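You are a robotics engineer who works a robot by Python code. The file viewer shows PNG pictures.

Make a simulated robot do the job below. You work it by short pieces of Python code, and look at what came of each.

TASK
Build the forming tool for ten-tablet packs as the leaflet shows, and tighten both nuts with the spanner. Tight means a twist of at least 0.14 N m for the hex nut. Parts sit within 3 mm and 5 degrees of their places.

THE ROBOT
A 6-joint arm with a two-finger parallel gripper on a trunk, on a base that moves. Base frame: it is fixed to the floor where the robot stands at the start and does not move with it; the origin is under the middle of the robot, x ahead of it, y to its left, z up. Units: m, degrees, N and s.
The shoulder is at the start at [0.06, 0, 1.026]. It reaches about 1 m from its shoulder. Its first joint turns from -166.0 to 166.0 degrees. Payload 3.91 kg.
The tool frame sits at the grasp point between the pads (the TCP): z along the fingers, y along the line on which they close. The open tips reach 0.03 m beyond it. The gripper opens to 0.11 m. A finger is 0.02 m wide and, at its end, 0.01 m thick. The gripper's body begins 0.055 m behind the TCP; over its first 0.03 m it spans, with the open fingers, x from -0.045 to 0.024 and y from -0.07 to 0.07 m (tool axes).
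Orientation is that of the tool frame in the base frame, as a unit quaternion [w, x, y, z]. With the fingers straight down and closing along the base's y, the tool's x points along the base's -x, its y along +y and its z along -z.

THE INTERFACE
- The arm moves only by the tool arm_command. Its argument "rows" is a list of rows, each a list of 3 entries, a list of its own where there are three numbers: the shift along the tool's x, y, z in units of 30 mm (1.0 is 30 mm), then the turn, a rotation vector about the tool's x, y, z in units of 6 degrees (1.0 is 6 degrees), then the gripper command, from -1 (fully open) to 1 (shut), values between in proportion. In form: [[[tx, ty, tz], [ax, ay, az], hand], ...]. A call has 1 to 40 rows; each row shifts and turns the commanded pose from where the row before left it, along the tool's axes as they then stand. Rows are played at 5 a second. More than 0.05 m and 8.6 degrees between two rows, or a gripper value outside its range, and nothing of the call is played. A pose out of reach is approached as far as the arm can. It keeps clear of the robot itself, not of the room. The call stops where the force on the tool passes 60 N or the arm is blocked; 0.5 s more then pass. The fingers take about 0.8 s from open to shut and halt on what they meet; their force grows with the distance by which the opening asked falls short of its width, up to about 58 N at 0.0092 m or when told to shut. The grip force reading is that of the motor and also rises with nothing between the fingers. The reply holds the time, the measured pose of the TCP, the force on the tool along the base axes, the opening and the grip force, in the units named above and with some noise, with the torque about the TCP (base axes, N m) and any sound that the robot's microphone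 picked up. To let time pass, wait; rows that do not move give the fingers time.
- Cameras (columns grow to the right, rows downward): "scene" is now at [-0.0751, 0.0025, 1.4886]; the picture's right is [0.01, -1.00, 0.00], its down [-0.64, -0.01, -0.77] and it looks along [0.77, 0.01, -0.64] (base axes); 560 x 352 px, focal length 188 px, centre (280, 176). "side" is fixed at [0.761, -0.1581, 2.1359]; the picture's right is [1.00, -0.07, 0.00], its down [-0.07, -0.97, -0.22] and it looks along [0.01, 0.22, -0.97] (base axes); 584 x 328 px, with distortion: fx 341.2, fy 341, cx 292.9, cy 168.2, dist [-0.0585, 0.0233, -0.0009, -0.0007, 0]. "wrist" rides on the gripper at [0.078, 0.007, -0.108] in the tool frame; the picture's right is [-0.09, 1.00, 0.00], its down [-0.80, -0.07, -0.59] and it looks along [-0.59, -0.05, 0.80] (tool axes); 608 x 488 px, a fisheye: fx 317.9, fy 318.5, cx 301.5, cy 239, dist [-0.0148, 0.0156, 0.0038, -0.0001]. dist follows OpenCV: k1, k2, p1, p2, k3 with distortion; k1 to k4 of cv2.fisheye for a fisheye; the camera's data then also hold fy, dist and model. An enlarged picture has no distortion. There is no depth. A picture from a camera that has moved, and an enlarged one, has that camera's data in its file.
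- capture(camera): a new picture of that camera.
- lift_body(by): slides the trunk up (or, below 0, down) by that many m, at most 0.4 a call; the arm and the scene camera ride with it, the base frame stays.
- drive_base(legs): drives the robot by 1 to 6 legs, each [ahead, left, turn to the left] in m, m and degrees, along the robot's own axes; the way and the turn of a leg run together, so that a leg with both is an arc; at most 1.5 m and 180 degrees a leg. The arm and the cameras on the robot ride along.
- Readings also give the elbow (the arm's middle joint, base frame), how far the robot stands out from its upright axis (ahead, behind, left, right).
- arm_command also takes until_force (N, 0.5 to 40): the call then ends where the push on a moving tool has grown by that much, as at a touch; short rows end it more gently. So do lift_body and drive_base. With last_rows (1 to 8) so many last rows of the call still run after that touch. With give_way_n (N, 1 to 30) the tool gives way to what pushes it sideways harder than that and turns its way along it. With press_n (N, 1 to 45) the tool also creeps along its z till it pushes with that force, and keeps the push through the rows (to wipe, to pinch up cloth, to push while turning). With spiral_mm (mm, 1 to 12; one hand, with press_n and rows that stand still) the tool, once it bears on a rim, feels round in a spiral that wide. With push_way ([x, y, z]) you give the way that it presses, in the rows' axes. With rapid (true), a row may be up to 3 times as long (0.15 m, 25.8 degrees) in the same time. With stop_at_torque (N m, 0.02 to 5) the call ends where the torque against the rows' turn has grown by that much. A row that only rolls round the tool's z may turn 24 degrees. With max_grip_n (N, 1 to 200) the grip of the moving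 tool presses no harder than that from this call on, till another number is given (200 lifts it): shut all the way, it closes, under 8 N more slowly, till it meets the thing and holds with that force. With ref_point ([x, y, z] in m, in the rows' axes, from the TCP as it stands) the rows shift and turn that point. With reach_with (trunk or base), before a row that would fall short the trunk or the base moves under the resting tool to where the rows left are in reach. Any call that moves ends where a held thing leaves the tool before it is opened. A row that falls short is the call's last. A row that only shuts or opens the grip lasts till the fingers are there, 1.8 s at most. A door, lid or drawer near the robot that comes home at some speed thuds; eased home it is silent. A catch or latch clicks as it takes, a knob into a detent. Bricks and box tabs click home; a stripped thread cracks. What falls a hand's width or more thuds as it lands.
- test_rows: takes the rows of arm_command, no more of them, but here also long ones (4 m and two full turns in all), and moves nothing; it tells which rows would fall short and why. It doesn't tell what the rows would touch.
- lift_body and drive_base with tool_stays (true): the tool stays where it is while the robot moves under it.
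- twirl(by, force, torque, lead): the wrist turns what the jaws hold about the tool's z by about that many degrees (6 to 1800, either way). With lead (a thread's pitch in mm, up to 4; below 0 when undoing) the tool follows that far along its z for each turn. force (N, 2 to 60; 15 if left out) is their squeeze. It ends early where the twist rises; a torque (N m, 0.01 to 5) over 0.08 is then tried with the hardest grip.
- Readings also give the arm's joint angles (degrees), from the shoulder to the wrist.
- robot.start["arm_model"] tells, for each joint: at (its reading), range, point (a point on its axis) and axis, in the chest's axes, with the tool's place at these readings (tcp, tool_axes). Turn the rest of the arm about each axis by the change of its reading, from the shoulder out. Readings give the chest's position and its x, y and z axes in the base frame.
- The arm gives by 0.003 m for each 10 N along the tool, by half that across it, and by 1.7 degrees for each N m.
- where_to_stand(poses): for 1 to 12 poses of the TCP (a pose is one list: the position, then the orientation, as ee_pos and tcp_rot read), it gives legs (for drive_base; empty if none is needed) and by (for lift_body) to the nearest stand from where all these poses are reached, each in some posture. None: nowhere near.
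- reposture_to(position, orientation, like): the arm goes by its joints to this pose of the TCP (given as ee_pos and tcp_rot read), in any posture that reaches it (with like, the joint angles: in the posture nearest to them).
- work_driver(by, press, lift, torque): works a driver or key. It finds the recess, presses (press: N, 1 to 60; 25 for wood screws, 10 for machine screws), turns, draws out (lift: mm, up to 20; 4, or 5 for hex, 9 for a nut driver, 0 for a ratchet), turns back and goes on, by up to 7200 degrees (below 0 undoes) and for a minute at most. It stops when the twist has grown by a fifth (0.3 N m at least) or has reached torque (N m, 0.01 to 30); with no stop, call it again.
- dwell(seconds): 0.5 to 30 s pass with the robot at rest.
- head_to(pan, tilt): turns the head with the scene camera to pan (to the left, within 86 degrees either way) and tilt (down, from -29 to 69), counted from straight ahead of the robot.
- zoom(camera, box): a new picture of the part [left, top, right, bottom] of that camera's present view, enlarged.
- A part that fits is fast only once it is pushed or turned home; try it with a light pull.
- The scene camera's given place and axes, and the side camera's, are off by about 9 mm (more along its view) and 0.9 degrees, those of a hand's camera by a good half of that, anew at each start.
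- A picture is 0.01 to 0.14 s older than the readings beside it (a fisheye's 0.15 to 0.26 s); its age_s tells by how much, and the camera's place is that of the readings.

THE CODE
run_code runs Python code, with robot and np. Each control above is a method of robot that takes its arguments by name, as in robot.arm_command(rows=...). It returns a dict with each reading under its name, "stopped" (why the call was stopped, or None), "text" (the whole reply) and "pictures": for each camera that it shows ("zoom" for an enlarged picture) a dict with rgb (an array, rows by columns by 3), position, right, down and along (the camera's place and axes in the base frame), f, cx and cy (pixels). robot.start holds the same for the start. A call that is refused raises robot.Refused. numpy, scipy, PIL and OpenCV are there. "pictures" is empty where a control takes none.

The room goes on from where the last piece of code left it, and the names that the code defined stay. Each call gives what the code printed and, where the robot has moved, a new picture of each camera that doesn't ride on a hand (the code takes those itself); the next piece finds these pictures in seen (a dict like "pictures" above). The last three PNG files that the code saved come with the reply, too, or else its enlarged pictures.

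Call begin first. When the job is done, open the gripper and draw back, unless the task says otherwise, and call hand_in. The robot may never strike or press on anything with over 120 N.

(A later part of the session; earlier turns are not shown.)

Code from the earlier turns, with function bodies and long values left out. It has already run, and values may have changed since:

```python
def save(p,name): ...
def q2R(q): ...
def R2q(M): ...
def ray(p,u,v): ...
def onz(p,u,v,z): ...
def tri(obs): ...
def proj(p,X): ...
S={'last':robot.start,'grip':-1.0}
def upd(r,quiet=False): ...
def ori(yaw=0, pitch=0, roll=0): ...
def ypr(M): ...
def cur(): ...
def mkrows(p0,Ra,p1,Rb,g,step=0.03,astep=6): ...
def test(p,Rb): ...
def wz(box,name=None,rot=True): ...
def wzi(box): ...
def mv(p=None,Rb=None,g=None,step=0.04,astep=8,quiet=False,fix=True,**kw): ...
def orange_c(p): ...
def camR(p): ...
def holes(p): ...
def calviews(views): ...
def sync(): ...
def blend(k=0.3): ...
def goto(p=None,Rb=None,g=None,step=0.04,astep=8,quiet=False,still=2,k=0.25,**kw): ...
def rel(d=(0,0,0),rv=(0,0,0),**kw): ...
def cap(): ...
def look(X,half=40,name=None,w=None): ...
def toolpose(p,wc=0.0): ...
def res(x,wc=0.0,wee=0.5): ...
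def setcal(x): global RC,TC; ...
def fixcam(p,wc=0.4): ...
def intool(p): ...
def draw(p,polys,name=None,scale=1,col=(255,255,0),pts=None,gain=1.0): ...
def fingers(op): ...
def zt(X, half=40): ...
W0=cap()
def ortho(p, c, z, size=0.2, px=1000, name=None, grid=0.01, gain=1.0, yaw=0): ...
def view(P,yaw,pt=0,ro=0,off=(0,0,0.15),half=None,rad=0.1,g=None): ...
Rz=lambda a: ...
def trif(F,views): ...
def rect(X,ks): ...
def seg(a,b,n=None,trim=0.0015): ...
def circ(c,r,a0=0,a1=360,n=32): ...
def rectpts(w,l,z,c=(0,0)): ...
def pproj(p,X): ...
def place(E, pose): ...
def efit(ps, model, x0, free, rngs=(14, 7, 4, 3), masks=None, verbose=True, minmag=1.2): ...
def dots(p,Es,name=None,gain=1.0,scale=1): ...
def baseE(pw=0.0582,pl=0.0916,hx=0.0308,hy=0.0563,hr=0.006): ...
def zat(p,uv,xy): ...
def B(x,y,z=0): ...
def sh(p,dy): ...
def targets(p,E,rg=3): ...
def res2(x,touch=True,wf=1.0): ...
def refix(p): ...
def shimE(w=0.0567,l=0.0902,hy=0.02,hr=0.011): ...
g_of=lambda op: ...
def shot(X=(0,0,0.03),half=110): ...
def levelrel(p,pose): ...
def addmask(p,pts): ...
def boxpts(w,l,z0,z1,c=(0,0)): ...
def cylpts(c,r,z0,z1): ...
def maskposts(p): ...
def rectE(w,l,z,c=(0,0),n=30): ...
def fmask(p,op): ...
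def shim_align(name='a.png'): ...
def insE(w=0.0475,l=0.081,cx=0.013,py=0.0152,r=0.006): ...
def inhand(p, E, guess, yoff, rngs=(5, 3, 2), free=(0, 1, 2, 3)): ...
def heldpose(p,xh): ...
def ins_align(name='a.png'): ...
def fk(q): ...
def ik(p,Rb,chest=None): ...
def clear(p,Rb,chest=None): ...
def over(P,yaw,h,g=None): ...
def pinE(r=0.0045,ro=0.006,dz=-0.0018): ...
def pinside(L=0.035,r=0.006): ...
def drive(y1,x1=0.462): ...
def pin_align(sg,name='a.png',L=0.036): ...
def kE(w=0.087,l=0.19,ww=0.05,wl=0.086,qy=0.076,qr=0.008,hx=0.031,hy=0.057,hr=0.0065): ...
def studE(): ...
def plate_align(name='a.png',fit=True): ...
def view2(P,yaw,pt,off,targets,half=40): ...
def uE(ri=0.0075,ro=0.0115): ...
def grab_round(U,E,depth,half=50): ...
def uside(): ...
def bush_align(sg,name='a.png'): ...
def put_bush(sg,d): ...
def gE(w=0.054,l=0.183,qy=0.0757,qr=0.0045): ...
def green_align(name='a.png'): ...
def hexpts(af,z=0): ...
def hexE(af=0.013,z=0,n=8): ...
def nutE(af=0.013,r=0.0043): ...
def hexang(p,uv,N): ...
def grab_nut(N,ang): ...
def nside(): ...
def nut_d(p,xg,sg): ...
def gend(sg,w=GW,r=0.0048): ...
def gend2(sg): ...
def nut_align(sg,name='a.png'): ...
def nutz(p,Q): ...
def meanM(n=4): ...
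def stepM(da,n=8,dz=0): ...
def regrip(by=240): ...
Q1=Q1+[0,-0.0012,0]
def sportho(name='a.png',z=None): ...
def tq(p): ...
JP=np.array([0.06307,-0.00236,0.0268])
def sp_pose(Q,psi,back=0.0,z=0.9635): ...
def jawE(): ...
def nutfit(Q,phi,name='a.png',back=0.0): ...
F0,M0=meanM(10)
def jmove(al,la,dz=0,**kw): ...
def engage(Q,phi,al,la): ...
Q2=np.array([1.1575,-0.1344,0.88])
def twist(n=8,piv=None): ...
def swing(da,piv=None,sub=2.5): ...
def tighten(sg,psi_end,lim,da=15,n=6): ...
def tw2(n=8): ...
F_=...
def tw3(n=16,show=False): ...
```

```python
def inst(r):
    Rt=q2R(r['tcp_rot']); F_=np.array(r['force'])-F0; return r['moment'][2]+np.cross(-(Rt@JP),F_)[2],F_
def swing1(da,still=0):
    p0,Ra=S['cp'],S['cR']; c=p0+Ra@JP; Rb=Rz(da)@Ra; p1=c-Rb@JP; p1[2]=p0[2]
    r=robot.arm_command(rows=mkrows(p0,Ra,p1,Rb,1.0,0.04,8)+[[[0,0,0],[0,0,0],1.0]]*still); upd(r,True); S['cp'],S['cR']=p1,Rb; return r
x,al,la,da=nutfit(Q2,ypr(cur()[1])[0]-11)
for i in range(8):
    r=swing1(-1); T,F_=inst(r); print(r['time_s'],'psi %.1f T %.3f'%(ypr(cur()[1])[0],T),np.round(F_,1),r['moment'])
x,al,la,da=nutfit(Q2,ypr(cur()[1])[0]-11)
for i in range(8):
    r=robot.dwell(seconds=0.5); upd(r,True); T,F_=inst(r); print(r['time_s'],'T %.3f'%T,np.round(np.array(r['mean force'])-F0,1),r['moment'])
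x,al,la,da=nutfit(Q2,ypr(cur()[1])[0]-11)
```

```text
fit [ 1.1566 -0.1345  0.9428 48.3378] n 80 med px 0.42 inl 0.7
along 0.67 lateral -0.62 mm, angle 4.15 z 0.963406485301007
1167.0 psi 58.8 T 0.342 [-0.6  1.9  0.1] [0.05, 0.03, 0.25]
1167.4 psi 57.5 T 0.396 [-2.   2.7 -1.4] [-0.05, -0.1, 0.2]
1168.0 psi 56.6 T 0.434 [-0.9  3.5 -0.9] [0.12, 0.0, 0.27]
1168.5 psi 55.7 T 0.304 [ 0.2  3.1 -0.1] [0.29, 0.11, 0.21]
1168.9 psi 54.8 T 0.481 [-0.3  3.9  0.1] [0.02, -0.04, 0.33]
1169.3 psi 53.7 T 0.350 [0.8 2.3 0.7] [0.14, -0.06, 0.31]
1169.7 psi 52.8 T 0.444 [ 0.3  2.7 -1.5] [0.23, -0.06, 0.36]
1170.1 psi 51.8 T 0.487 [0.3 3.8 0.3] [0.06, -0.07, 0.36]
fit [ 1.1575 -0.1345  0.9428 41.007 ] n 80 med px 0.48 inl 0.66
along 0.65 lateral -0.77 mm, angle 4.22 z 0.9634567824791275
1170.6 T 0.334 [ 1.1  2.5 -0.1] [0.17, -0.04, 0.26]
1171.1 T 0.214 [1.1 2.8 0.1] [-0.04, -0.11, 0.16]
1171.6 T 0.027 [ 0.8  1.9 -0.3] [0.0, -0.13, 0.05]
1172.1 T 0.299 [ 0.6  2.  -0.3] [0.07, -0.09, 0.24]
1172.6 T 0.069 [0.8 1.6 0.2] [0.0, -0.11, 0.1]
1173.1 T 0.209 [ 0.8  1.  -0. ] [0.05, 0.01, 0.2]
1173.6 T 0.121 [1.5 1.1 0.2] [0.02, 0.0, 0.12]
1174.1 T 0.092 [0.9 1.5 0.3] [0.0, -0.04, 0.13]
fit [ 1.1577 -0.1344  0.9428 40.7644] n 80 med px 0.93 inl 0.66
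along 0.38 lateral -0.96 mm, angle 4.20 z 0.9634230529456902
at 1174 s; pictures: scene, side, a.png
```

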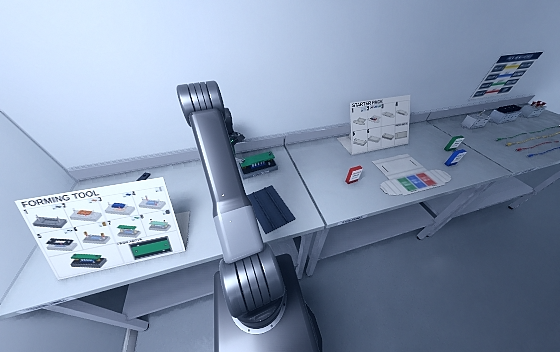

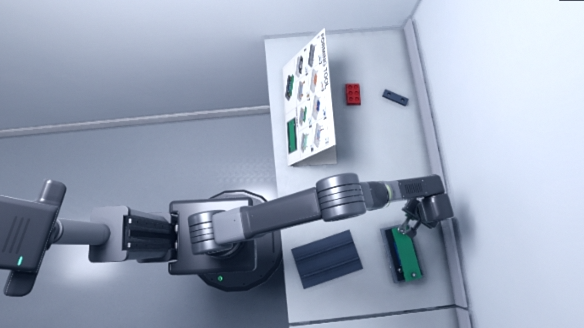

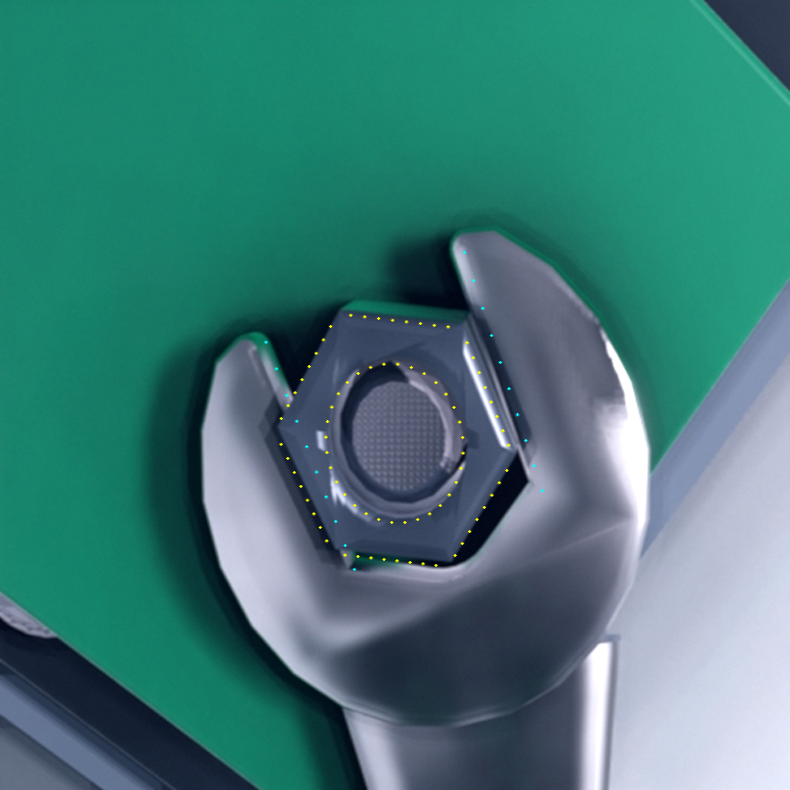

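```python
STD=['time_s','ee_pos','tcp_rot','force:','mean force','moment','opening','gripper_force','joint angles','elbow','trunk travel','robot x','stands out','chest','head pan','joints allow']
def extras(r): return [l for l in r['text'].split('\n') if not any(l.startswith(k) for k in STD)]
def run(psi_end,da,lim=0.6,log=None):
    Ts=[];Fb=[]
    while True:
        psi=ypr(S['cR'])[0]; rem=(psi_end-psi+180)%360-180
        if rem*np.sign(da)<0.3: break
        r=swing1(np.sign(da)*min(abs(da),abs(rem))); T,F_=inst(r); Ts.append(T); Fb.append(F_)
        print('psi %.1f T %.2f'%(ypr(cur()[1])[0],T),np.round(F_,1),r['opening'],extras(r) or '')
        if log is not None: log.append((ypr(cur()[1])[0],T))
        if r['stopped'] or extras(r) or np.linalg.norm(F_)>10 or (len(Ts)>=3 and abs(np.mean(Ts[-3:]))>lim): print('halt'); break
        if len(Fb)>=2:
            f=np.mean(Fb[-2:],0)
            if np.linalg.norm(f[:2])>2: rel((f[0]*0.0001,f[1]*0.0001,0),quiet=True,still=0); Fb=[]
LA=[]
run(169,4,log=LA)
x,al,la,da=nutfit(Q2,ypr(cur()[1])[0]-19)
```

```text
psi 55.1 T -0.01 [ 0.8 -0.6 -0.3] 0.0128 
psi 58.8 T -0.17 [ 1.5 -1.2  0.6] 0.0128 
psi 62.8 T -0.36 [ 2.8 -1.9 -0.9] 0.0128 
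psi 67.0 T -0.36 [ 4.5 -1.  -0.3] 0.0128 
psi 70.9 T -0.25 [ 2.7 -1.5 -0.2] 0.0128 
psi 75.1 T -0.25 [3.6 1.  0.9] 0.0128 
psi 78.9 T -0.29 [ 2.1  2.1 -0.1] 0.0128 
psi 82.9 T -0.32 [2.2 2.2 0.6] 0.0128 
psi 87.1 T -0.20 [ 0.1  2.9 -0.4] 0.0128 
psi 90.6 T -0.19 [-0.  -2.   0.8] 0.0128 
psi 94.9 T -0.23 [ 2.2 -2.2 -2. ] 0.0128 
psi 99.1 T -0.11 [ 0.4 -0.7  0.9] 0.0128 
psi 102.8 T -0.08 [ 0.5 -1.1  0.4] 0.0128 
psi 106.6 T -0.22 [-0.1 -1.   1.7] 0.0128 
psi 110.9 T -0.17 [-0.7 -1.   1. ] 0.0128 
psi 115.1 T -0.14 [-0.  -0.5 -1.1] 0.0128 
psi 119.2 T -0.15 [-0.2 -0.7  0.1] 0.0128 
psi 122.9 T -0.12 [-0.6 -1.4 -0.6] 0.0128 
psi 127.2 T -0.16 [ 1.1 -2.2 -0.1] 0.0128 
psi 130.8 T -0.15 [ 1.3 -2.6 -0.6] 0.0128 
psi 135.0 T -0.01 [-2.4 -0.5  0.7] 0.0128 
psi 139.0 T -0.12 [-1.5 -0.7  0.8] 0.0128 
psi 143.2 T -0.15 [-1.1  2.5 -0.9] 0.0128 
psi 147.2 T -0.10 [-3.4  3.5  0.8] 0.0128 
psi 151.3 T -0.14 [ 0.7  1.1 -1.7] 0.0128 
psi 155.2 T -0.10 [ 1.1  1.3 -0.8] 0.0128 
psi 159.4 T -0.05 [ 2.1 -1.6 -1.4] 0.0128 
psi 163.2 T -0.05 [ 1.1 -1.6 -2.1] 0.0128 
psi 167.3 T -0.02 [-1.2  0.   0.8] 0.0128 
psi 169.0 T -0.04 [-1.4 -1.2  0.7] 0.0128 
fit [  1.1563  -0.1341   0.9428 150.8527] n 80 med px 0.37 inl 0.89
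along -0.51 lateral 0.13 mm, angle -3.04 z 0.963402007959434
at 1196 s; pictures: scene, side, a.png
```

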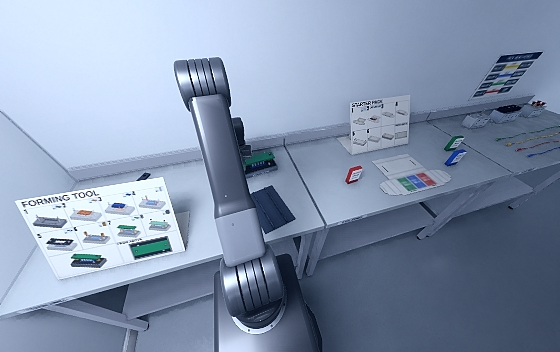

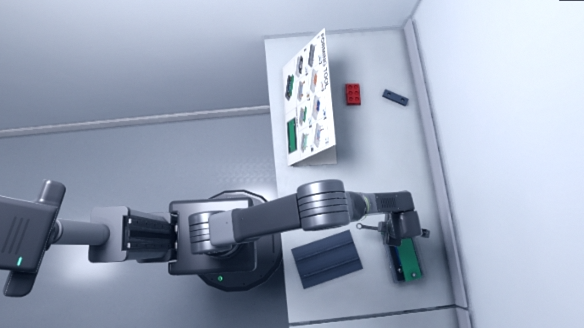

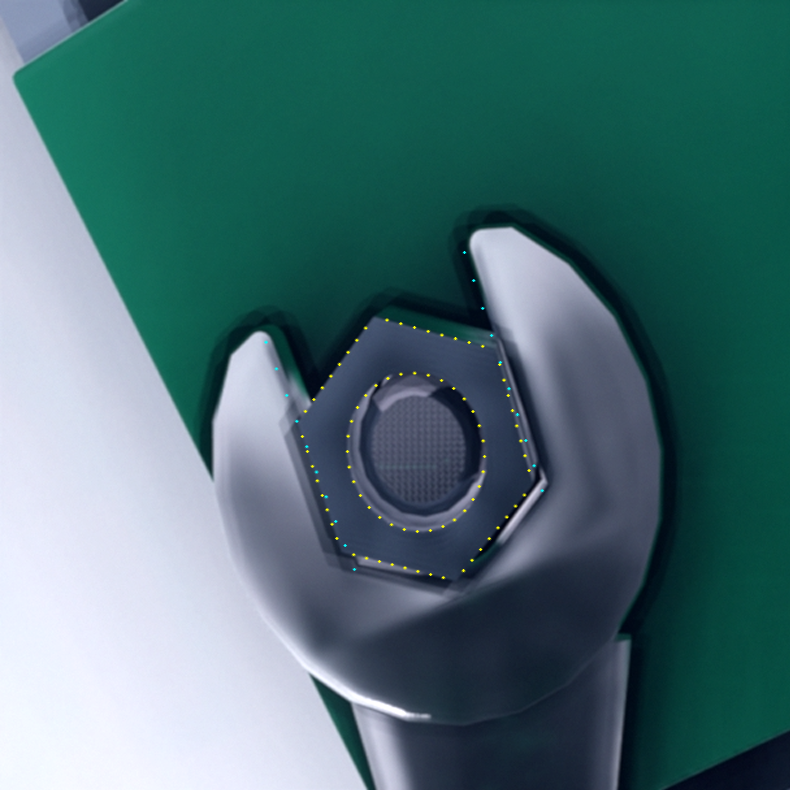

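```python
jmove(-0.0007,0,quiet=True)
LB=[]
run(56,-4,log=LB)
run(52,-2,log=LB)
box=[int(v) for v in (lambda u,v:(u-48,v-48,u+48,v+48))(*proj(intool(W0),JP-[0,0,0.004])[0])]
C1=robot.zoom(camera='wrist',box=box)['pictures']['zoom']
for i in range(5):
    r=robot.dwell(seconds=2); upd(r,True); print(inst(r)[0].round(2),extras(r))
C2=robot.zoom(camera='wrist',box=box)['pictures']['zoom']
save(C1,'a.png'); save(C2,'b.png')
L=np.array(LB)[3:]; print(np.polyfit(L[:,0],L[:,1],1),np.polyval(np.polyfit(L[:,0],L[:,1],1),52))
```

```text
psi 165.1 T -0.02 [ 0.2 -1.6  0.8] 0.0128 
psi 160.9 T 0.06 [ 2.4 -2.2 -0.2] 0.0128 
psi 157.2 T 0.05 [ 0.4 -2.4  0.3] 0.0128 
psi 153.2 T 0.07 [-0.  -0.7  1. ] 0.0128 
psi 149.4 T 0.00 [ 1.  -1.1 -0.9] 0.0128 
psi 145.3 T 0.12 [ 0.4 -3.2 -0.6] 0.0128 
psi 141.0 T 0.13 [-1.6 -0.4 -0.6] 0.0128 
psi 136.9 T 0.11 [ 0.6  1.3 -0.6] 0.0128 
psi 133.3 T 0.11 [ 1.3  0.7 -0.8] 0.0128 
psi 129.3 T 0.18 [-1.2  0.5 -0.6] 0.0128 
psi 125.0 T -0.01 [0.6 1.3 0.4] 0.0128 
psi 121.1 T 0.12 [-0.2  0.3 -0.6] 0.0128 
psi 117.1 T 0.15 [-2.2  1.7 -1.3] 0.0128 
psi 113.3 T 0.13 [-0.9  1.9 -0.8] 0.0128 
psi 108.8 T 0.17 [-0.3  0.7  0.6] 0.0128 
psi 105.1 T 0.24 [-1.6  1.6  0.1] 0.0128 
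psi 101.4 T 0.07 [-0.1  2.4 -2.9] 0.0128 
psi 97.1 T 0.22 [ 0.8  0.3 -2.1] 0.0128 
psi 93.4 T 0.23 [ 0.3 -0.6  0.1] 0.0128 
psi 89.0 T 0.28 [-0.1 -1.1  0.3] 0.0128 
psi 84.7 T 0.31 [-0.6  1.7 -0.3] 0.0128 
psi 81.2 T 0.23 [1.3 2.2 0.4] 0.0128 
psi 77.1 T 0.34 [0.8 2.5 0.5] 0.0128 
psi 73.1 T 0.31 [1.2 1.7 0.2] 0.0128 
psi 68.8 T 0.30 [0.5 3.4 0.3] 0.0128 
psi 64.8 T 0.39 [-2.   1.7 -0.2] 0.0128 
psi 61.2 T 0.35 [-0.3  1.7  0.6] 0.0128 
psi 57.0 T 0.45 [ 0.1  2.5 -0. ] 0.0128 
psi 56.2 T 0.41 [-0.8  2.2  0.4] 0.0128 
psi 54.1 T 0.34 [ 1.3  0.9 -0.6] 0.0128 
psi 52.2 T 0.38 [ 0.5  2.9 -0. ] 0.0128 
0.24 []
0.18 []
0.25 []
0.18 []
0.24 []
[-0.0036  0.5732] 0.3880402710070817
at 1227 s; pictures: scene, side, a.png, b.png
```

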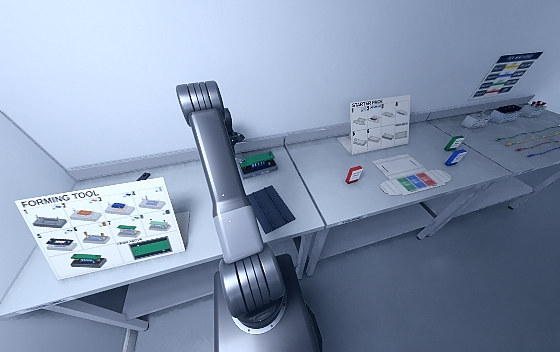

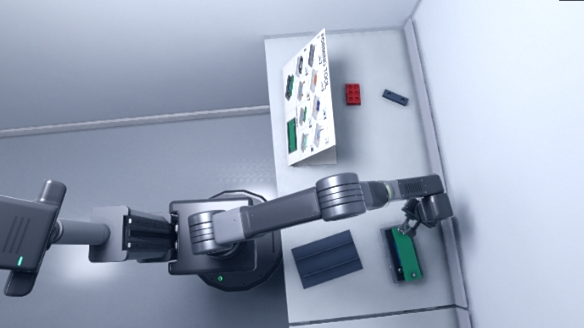

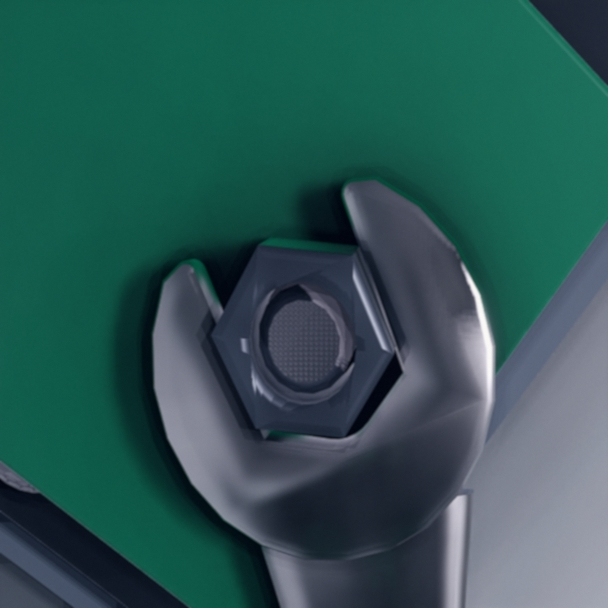

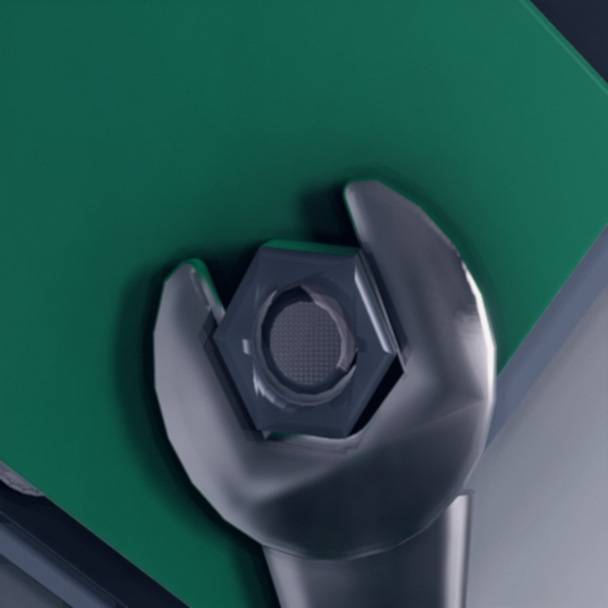

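```python
def disengage(Q):
    swing1(2); swing1(2,still=2)
    F_,M_=meanM(3); F_-=F0; print(F_)
    if np.linalg.norm(F_[:2])>1.5: rel((F_[0]*0.00012,F_[1]*0.00012,0),quiet=True)
    x,al,la,da=nutfit(Q,ypr(cur()[1])[0]-15,name='b.png')
    r=jmove(-0.018,0,step=0.002,until_force=7)
    if r['stopped']: return False
    x,al,la,da=nutfit(Q,x[3],name='b.png',back=0.012)
    rel((0,0,0.045),step=0.015,quiet=True); return x
xa=disengage(Q2)
```

```text
[ 2.302  -1.3293 -0.0653]
fit [ 1.1573 -0.1334  0.9428 41.7717] n 80 med px 0.88 inl 0.65
along -0.20 lateral -1.19 mm, angle 1.13 z 0.9629874593187888
t 1232.7 pos [1.1954, -0.0634, 0.963] ypr [55.9  0.1  0.2] F [1.1, 1.2, -0.9] M [-0.04, 0.01, 0.0] open 0.0128 gf 57.6 stop None
    ['mean force: [-0.46, -0.12, -0.47]', "joints allow a turn about the tool's z of: [220.0, -120.0]"]
fit [ 1.1574 -0.1337  0.9428 41.9209] n 80 med px 0.4 inl 0.81
along 17.78 lateral -1.53 mm, angle 1.13 z 0.963034882986949
at 1234 s; pictures: scene, side, b.png
```

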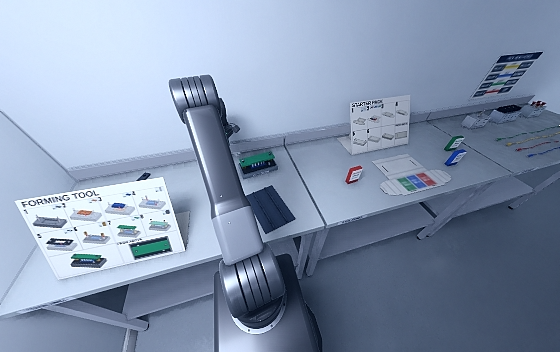

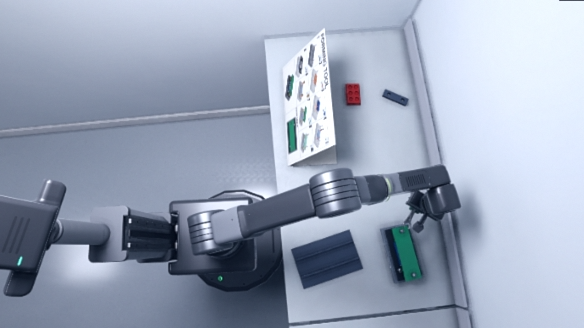

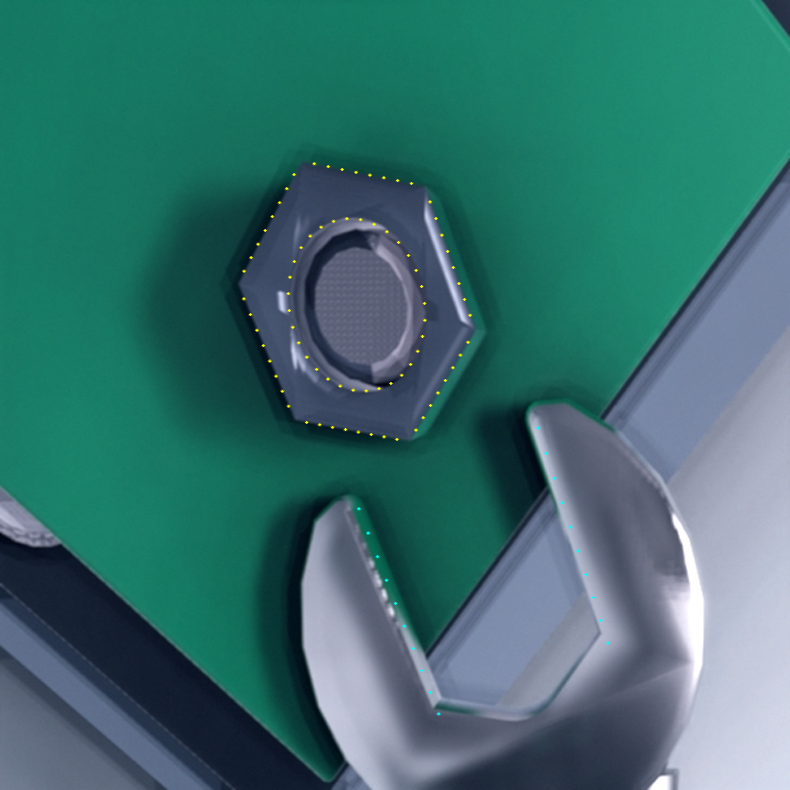

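```python
goto([1.08,-0.17,1.03],ori(56),quiet=True)
goto([1.06,-0.26,1.03],ori(-35),quiet=True)
goto([1.09,-0.33,1.02],ori(-125),quiet=True)
p=shot((0.062,0,0.024),40)
im=ortho(tq(p),(-0.062,0),-0.0238,0.04,1000,'b.png',gain=1.3,yaw=270,grid=0.005)
p_,R_=sp_pose(Q1,-125,0.018,1.0); print(clear(p_,R_)); goto(p_,R_,quiet=True)
goto(*sp_pose(Q1,-125,0.018,0.978),step=0.01)
F0,M0=meanM(10); print(F0,M0)
x,al,la,da=nutfit(Q1,40,back=0.015)
```

```text
(array([ 16.,  59.,   0.,  54.,  -0.,  68., 109.]), np.float64(0.0), 'upper', np.float64(0.393), 'fore', np.float64(0.386), 'hand', np.float64(0.543))
t 1243.8 pos [1.1393, -0.3553, 0.9776] ypr [-124.9   -0.1    0.1] F [0.5, 1.3, -0.9] M [-0.01, 0.02, 0.03] open 0.0128 gf 57.8 stop None
    ['mean force: [-0.02, 0.06, -0.83]', "joints allow a turn about the tool's z of: [60.0, -280.0]"]
[-0.154 -0.006 -0.804] [-0.001  0.001  0.003]
fit [ 1.1794 -0.2852  0.9428 39.0692] n 80 med px 1.3 inl 0.54
along 18.01 lateral 0.01 mm, angle -1.03 z 0.9780034600425351
at 1249 s; pictures: scene, side, b.png, a.png
```

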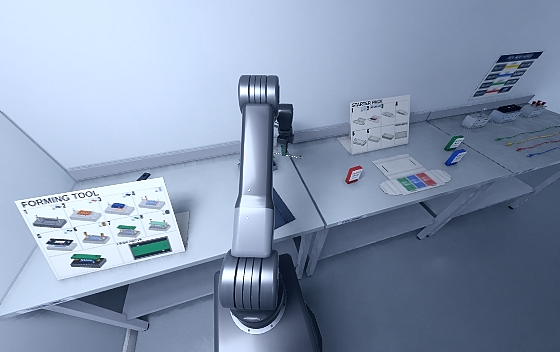

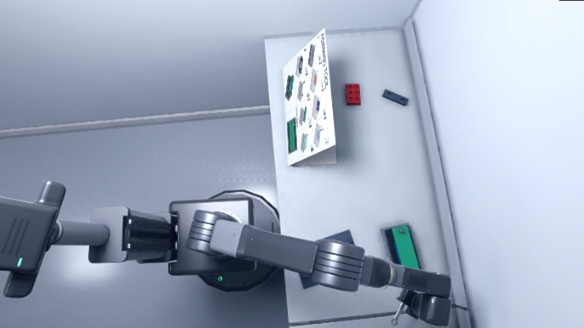

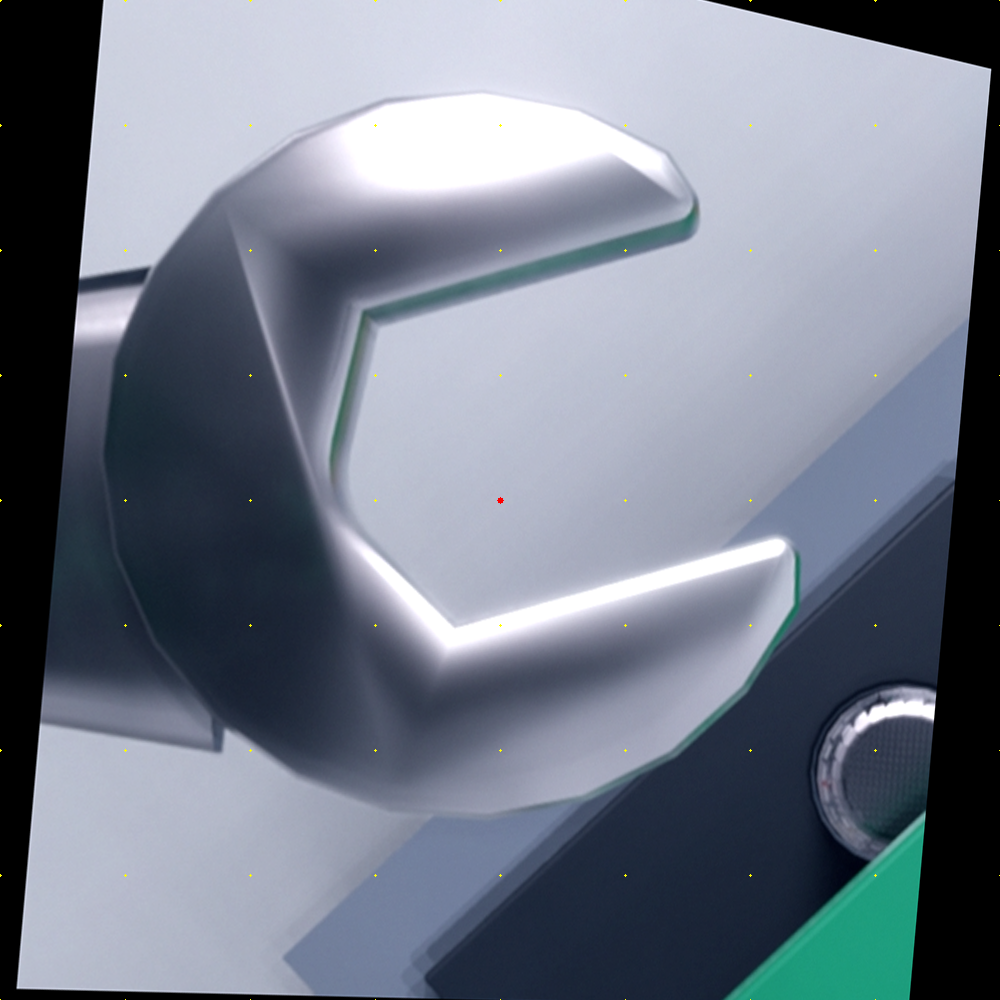

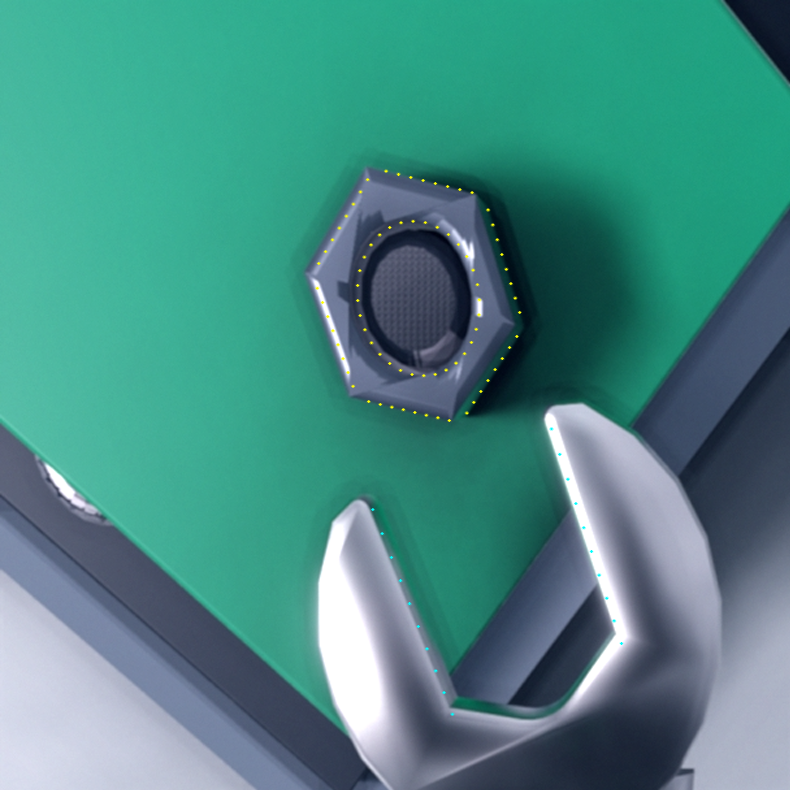

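```python
JP=np.array([0.06362,-0.00272,0.0268]); JD=np.array([np.cos(np.radians(15.4)),-np.sin(np.radians(15.4)),0])
def jawE():
    m=JP-0.0055*JD; m[2]=0.0238; n=np.array([-JD[1],JD[0],0])*0.00668
    return np.vstack([seg(m+n,m+n+0.0135*JD,n=10,trim=0),seg(m-n,m-n+0.0135*JD,n=10,trim=0)])
Q1=np.array([1.1794,-0.2853,0.88])
swing1(-0.7,still=2)
x,al,la,da=nutfit(Q1,39.5,back=0.015)
out=engage(Q1,39.5,al,la)
```

```text
fit [ 1.1797 -0.286   0.9428 38.742 ] n 80 med px 1.01 inl 0.6
along 17.02 lateral 0.59 mm, angle -0.59 z 0.9774976878755448
fit [ 1.1798 -0.2853  0.9428 38.8326] n 77 med px 0.59 inl 0.73
along 16.99 lateral 0.02 mm, angle -0.62 z 0.9629552801760741
fit [ 1.1792 -0.2854  0.9428 38.9963] n 80 med px 0.72 inl 0.59
along 14.14 lateral -0.31 mm, angle -0.30 z 0.962423236107038
t 1253.2 pos [1.1414, -0.3488, 0.9639] ypr [-125.6    0.1    0.1] F [-0.6, -0.6, -1.8] M [0.01, -0.01, 0.01] open 0.0128 gf 57.7 stop stopped in row 5: the force on the tool changed by as much as was asked; the commanded pose now lies on the row's line, as far along as the tool got
    ["joints allow a turn about the tool's z of: [60.0, -280.0]", "stopped in row 5: the force on the tool changed by as much as was asked; the commanded pose now lies on the row's line, as far along as the tool got"]
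fit [ 1.18   -0.2851  0.9428 38.8447] n 80 med px 0.68 inl 0.6
along 11.01 lateral 0.04 mm, angle -0.56 z 0.9638366090800085
at 1253 s; pictures: scene, side, a.png
```

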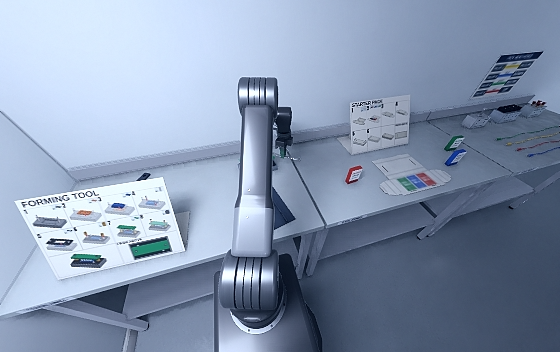

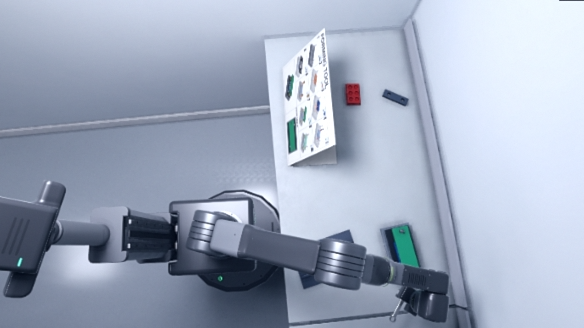

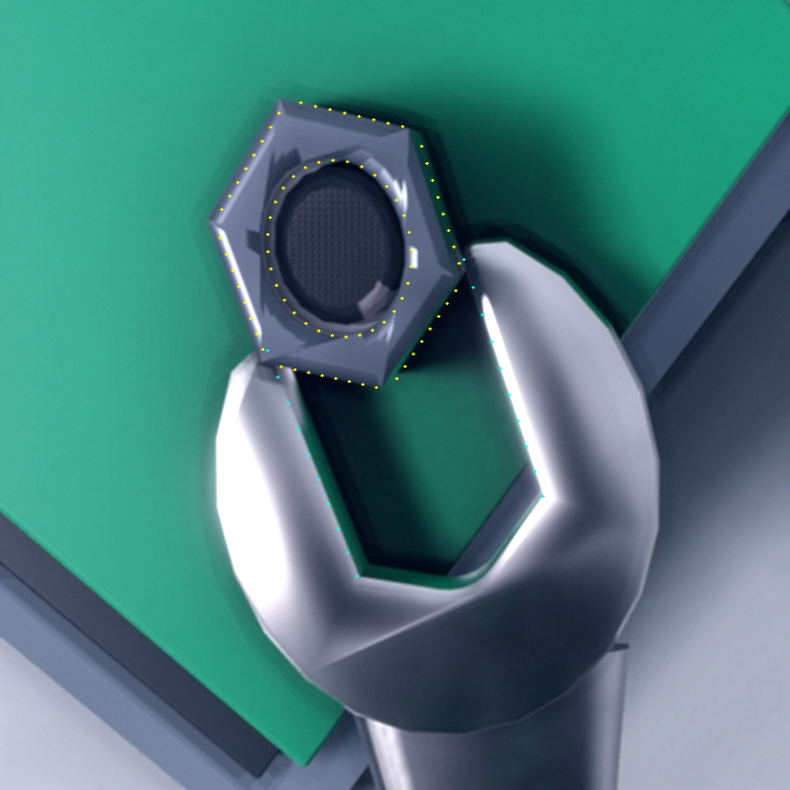

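```python
jmove(0,-0.0003,quiet=True)
r=jmove(0.0105,0,step=0.001,until_force=5)
x,al,la,da=nutfit(Q1,39,back=0.0)
```

```text
t 1256.7 pos [1.1445, -0.3407, 0.9617] ypr [-125.7   -0.     0. ] F [0.4, 0.4, -0.4] M [0.03, 0.03, -0.02] open 0.0128 gf 58.3 stop None
    ['mean force: [0.1, -0.01, -0.91]', "joints allow a turn about the tool's z of: [60.0, -280.0]"]
fit [ 1.1802 -0.2849  0.9428 38.6463] n 79 med px 1.32 inl 0.54
along 1.72 lateral 0.22 mm, angle -0.61 z 0.9624955742166872
at 1257 s; pictures: scene, side, a.png
```

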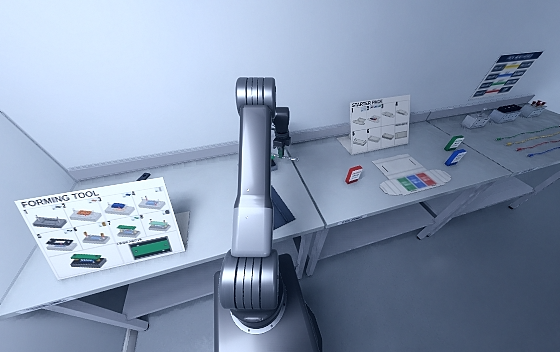

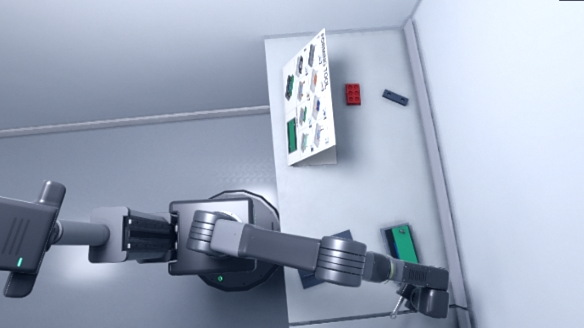

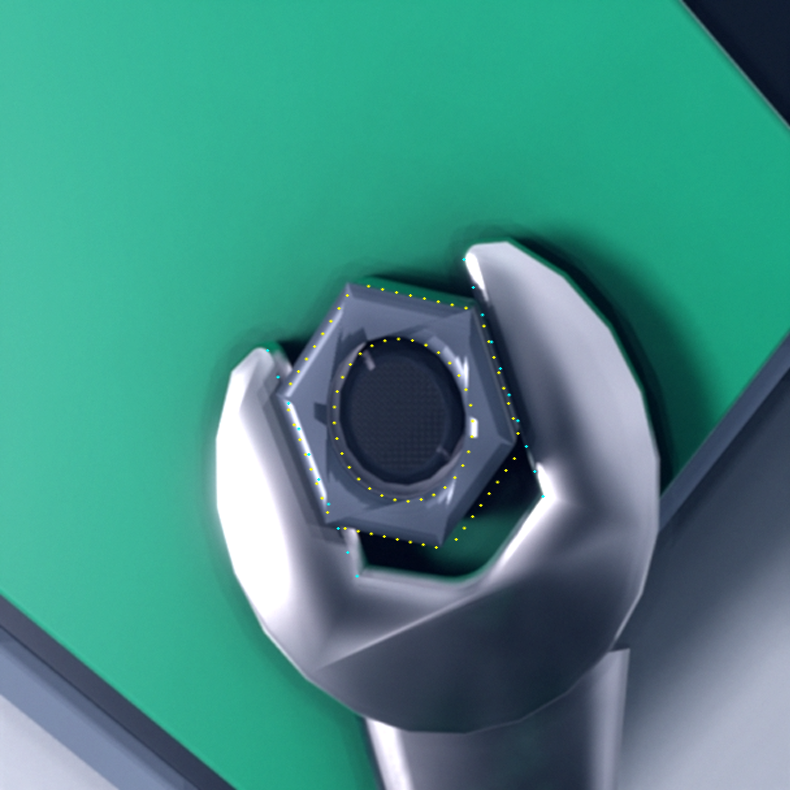

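```python
jmove(0.0016,0,0.001,quiet=True)
LC=[];LD=[]
run(-68,4,log=LC)
x,al,la,da=nutfit(Q1,ypr(cur()[1])[0]-18,name='b.png')
print('tighten')
run(-176,-4,lim=0.40,log=LD)
x,al,la,da=nutfit(Q1,ypr(cur()[1])[0]-11)
L=np.array(LD)[4:]; L[:,0]=np.where(L[:,0]>100,L[:,0]-360,L[:,0]); c_=np.polyfit(L[:,0],L[:,1],1); print(c_,np.polyval(c_,L[-1,0]))
```

```text
psi -121.8 T -0.03 [-0.7  2.6 -0.7] 0.0128 
psi -117.7 T -0.01 [-0.3  0.1 -0.3] 0.0128 
psi -113.7 T 0.05 [1.1 0.2 0.8] 0.0128 
psi -109.9 T 0.05 [0.3 0.2 0.8] 0.0128 
psi -105.7 T -0.01 [-0.3 -0.4 -0.3] 0.0128 
psi -102.2 T 0.04 [ 1.3  0.3 -0.6] 0.0128 
psi -98.2 T 0.01 [ 2.1  0.3 -0.2] 0.0128 
psi -94.0 T -0.04 [ 2.6  0.8 -1.4] 0.0128 
psi -90.0 T -0.04 [0.5 0.5 0.2] 0.0128 
psi -86.0 T -0.02 [0.5 0.1 0.5] 0.0128 
psi -81.8 T -0.07 [ 0.8  1.2 -0.4] 0.0128 
psi -77.9 T 0.02 [1.1 1.5 0.4] 0.0128 
psi -73.7 T 0.02 [ 1.9 -0.1  1.3] 0.0128 
psi -69.7 T 0.00 [ 2.3  2.1 -1.4] 0.0128 
psi -68.5 T -0.11 [-0.7  2.2  0.3] 0.0128 
fit [  1.1805  -0.2855   0.9428 -85.8625] n 80 med px 1.7 inl 0.46
along 0.07 lateral -0.25 mm, angle -2.49 z 0.9641233938028667
tighten
psi -72.0 T 0.06 [ 2.7  0.5 -0.5] 0.0128 
psi -76.5 T 0.01 [ 1.6  1.6 -1. ] 0.0128 
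psi -80.3 T -0.02 [1.5 0.4 0.1] 0.0128 
psi -84.2 T 0.02 [ 1.6  1.1 -0.1] 0.0128 
psi -88.1 T 0.06 [0.9 0.7 0.3] 0.0128 
psi -92.3 T 0.02 [-0.7  0.3  0.2] 0.0128 
psi -96.0 T 0.04 [-0.3  0.2  0.9] 0.0128 
psi -100.1 T -0.02 [-1.7  0.3 -0.3] 0.0128 
psi -104.2 T 0.01 [-1.4 -0.7  0.8] 0.0128 
psi -108.1 T 0.06 [-0.7 -0.6  0.7] 0.0128 
psi -112.0 T 0.06 [-0.9 -0.3  0.9] 0.0128 
psi -116.1 T -0.01 [-1.6 -0.4  0.9] 0.0128 
psi -120.2 T 0.02 [-1.   0.3 -2.1] 0.0128 
psi -124.2 T 0.04 [-1.   0.5  0.3] 0.0128 
psi -128.0 T -0.05 [-0.7  1.1  0.9] 0.0128 
psi -132.2 T 0.09 [-0.1 -1.   0.2] 0.0128 
psi -135.8 T 0.03 [-2.7 -2.1  1.3] 0.0128 
psi -140.1 T 0.09 [-1.8 -0.8  0.7] 0.0128 
psi -144.0 T 0.08 [-3.7 -1.4  0.8] 0.0128 
psi -147.8 T 0.04 [-0.9  0.4 -1.9] 0.0128 
psi -151.8 T 0.13 [-1.6  0.6 -0.4] 0.0128 
psi -155.9 T 0.03 [-0.9  1.9  1.2] 0.0128 
psi -159.8 T 0.16 [ 2.  -0.6 -2.8] 0.0128 
psi -163.9 T 0.08 [-0.6  1.2 -1.6] 0.0128 
psi -167.7 T 0.16 [-2.3  0.5  0.1] 0.0128 
psi -171.9 T 0.12 [-1.6  0.7  0.2] 0.0128 
psi -176.0 T 0.05 [-2.5 -0.2  1. ] 0.0128 
fit [   1.1794   -0.285     0.9428 -186.8558] n 80 med px 0.7 inl 0.62
along -0.24 lateral -0.11 mm, angle 4.22 z 0.9638670623063911
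[-0.0012 -0.0968] 0.10876479009629796
at 1284 s; pictures: scene, side, b.png, a.png
```

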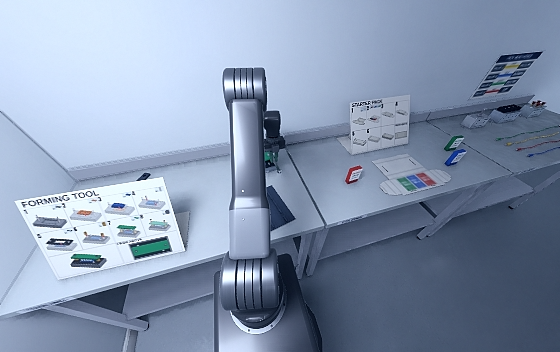

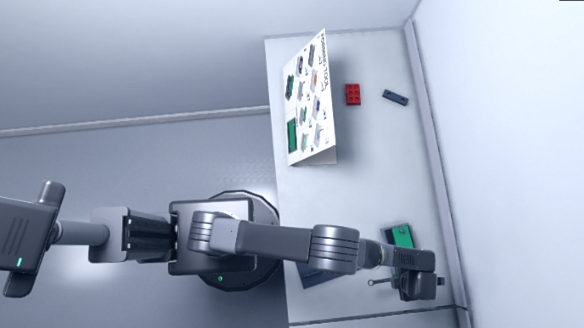

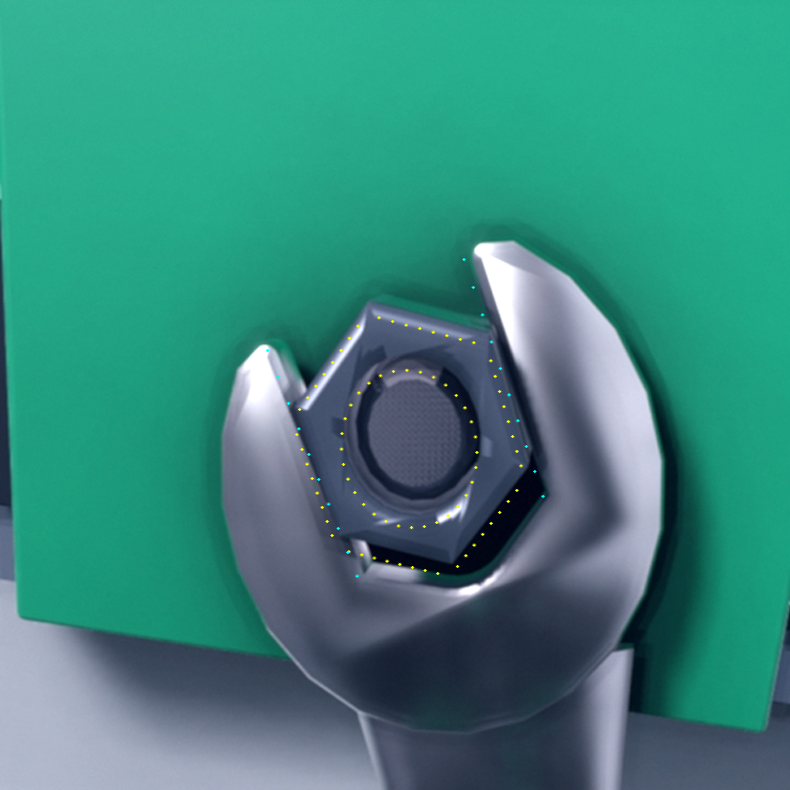

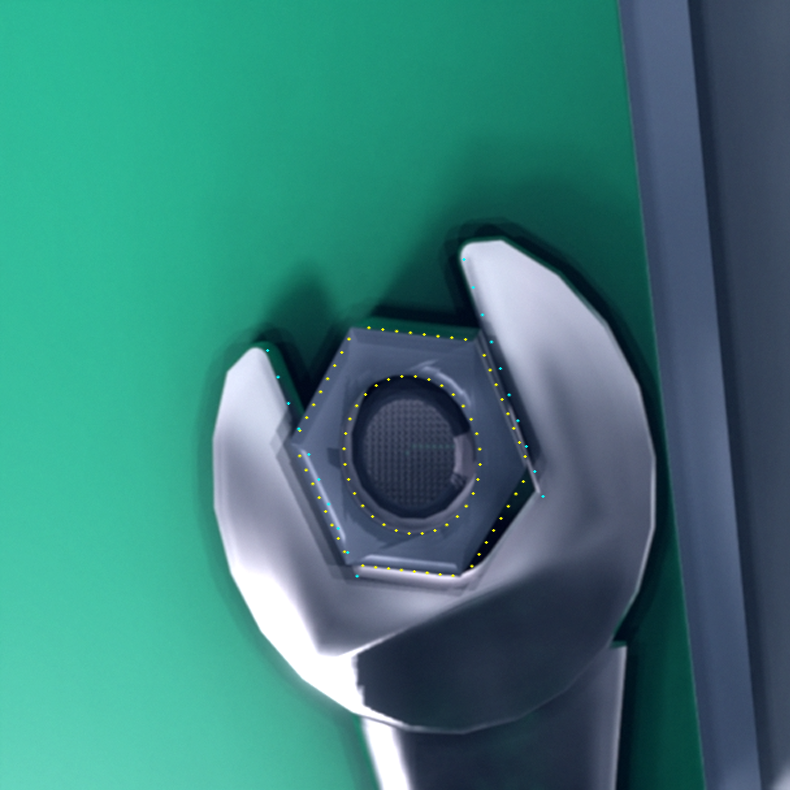

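```python
xb_=disengage(Q1)
phi=xb_[3]%60; psi=phi+15-180; print(phi,psi)
goto(*sp_pose(Q1,(psi-172)/2,0.018,1.0),quiet=True)
goto(*sp_pose(Q1,psi-0.4,0.018,1.0),quiet=True)
goto(*sp_pose(Q1,psi-0.4,0.018,0.978),step=0.01,quiet=True)
x,al,la,da=nutfit(Q1,phi,back=0.015)
out=engage(Q1,phi,al,la)
```

```text
[-0.0227  0.4893  0.0773]
fit [   1.1795   -0.2843    0.9428 -186.8697] n 80 med px 0.58 inl 0.75
along -0.07 lateral -0.44 mm, angle 0.26 z 0.9643780907140634
t 1289.0 pos [1.1016, -0.303, 0.9637] ypr [-172.1    0.2   -0.2] F [1.2, 0.6, -0.9] M [-0.01, 0.0, 0.0] open 0.0128 gf 58.2 stop None
    ['mean force: [-0.24, 0.41, -0.29]', "joints allow a turn about the tool's z of: [10.0, -330.0]"]
fit [   1.1801   -0.2845    0.9428 -185.6126] n 79 med px 0.82 inl 0.67
along 17.81 lateral -0.01 mm, angle 1.52 z 0.9639065032296321
54.387386773440596 -110.6126132265594
fit [ 1.18   -0.2859  0.9428 53.5882] n 80 med px 1.25 inl 0.6
along 17.92 lateral 0.22 mm, angle -0.47 z 0.9780829008240443
fit [ 1.1803 -0.2849  0.9428 53.4592] n 80 med px 1.32 inl 0.55
along 18.54 lateral -0.49 mm, angle -0.59 z 0.9629878515542021
fit [ 1.1796 -0.285   0.9428 53.5373] n 80 med px 1.22 inl 0.55
along 14.18 lateral 0.30 mm, angle -0.48 z 0.9628193707853734
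t 1299.2 pos [1.1599, -0.3454, 0.9641] ypr [-111.2    0.1    0.1] F [1.7, -0.6, -0.2] M [-0.04, -0.04, -0.11] open 0.0128 gf 58.2 stop None
    ['mean force: [1.34, -0.36, -1.51]', "joints allow a turn about the tool's z of: [70.0, -260.0]"]
fit [ 1.18   -0.2848  0.9428 54.1019] n 77 med px 1.33 inl 0.61
along 0.14 lateral 0.22 mm, angle 0.25 z 0.9635754047867346
at 1299 s; pictures: scene, side, b.png, a.png
```

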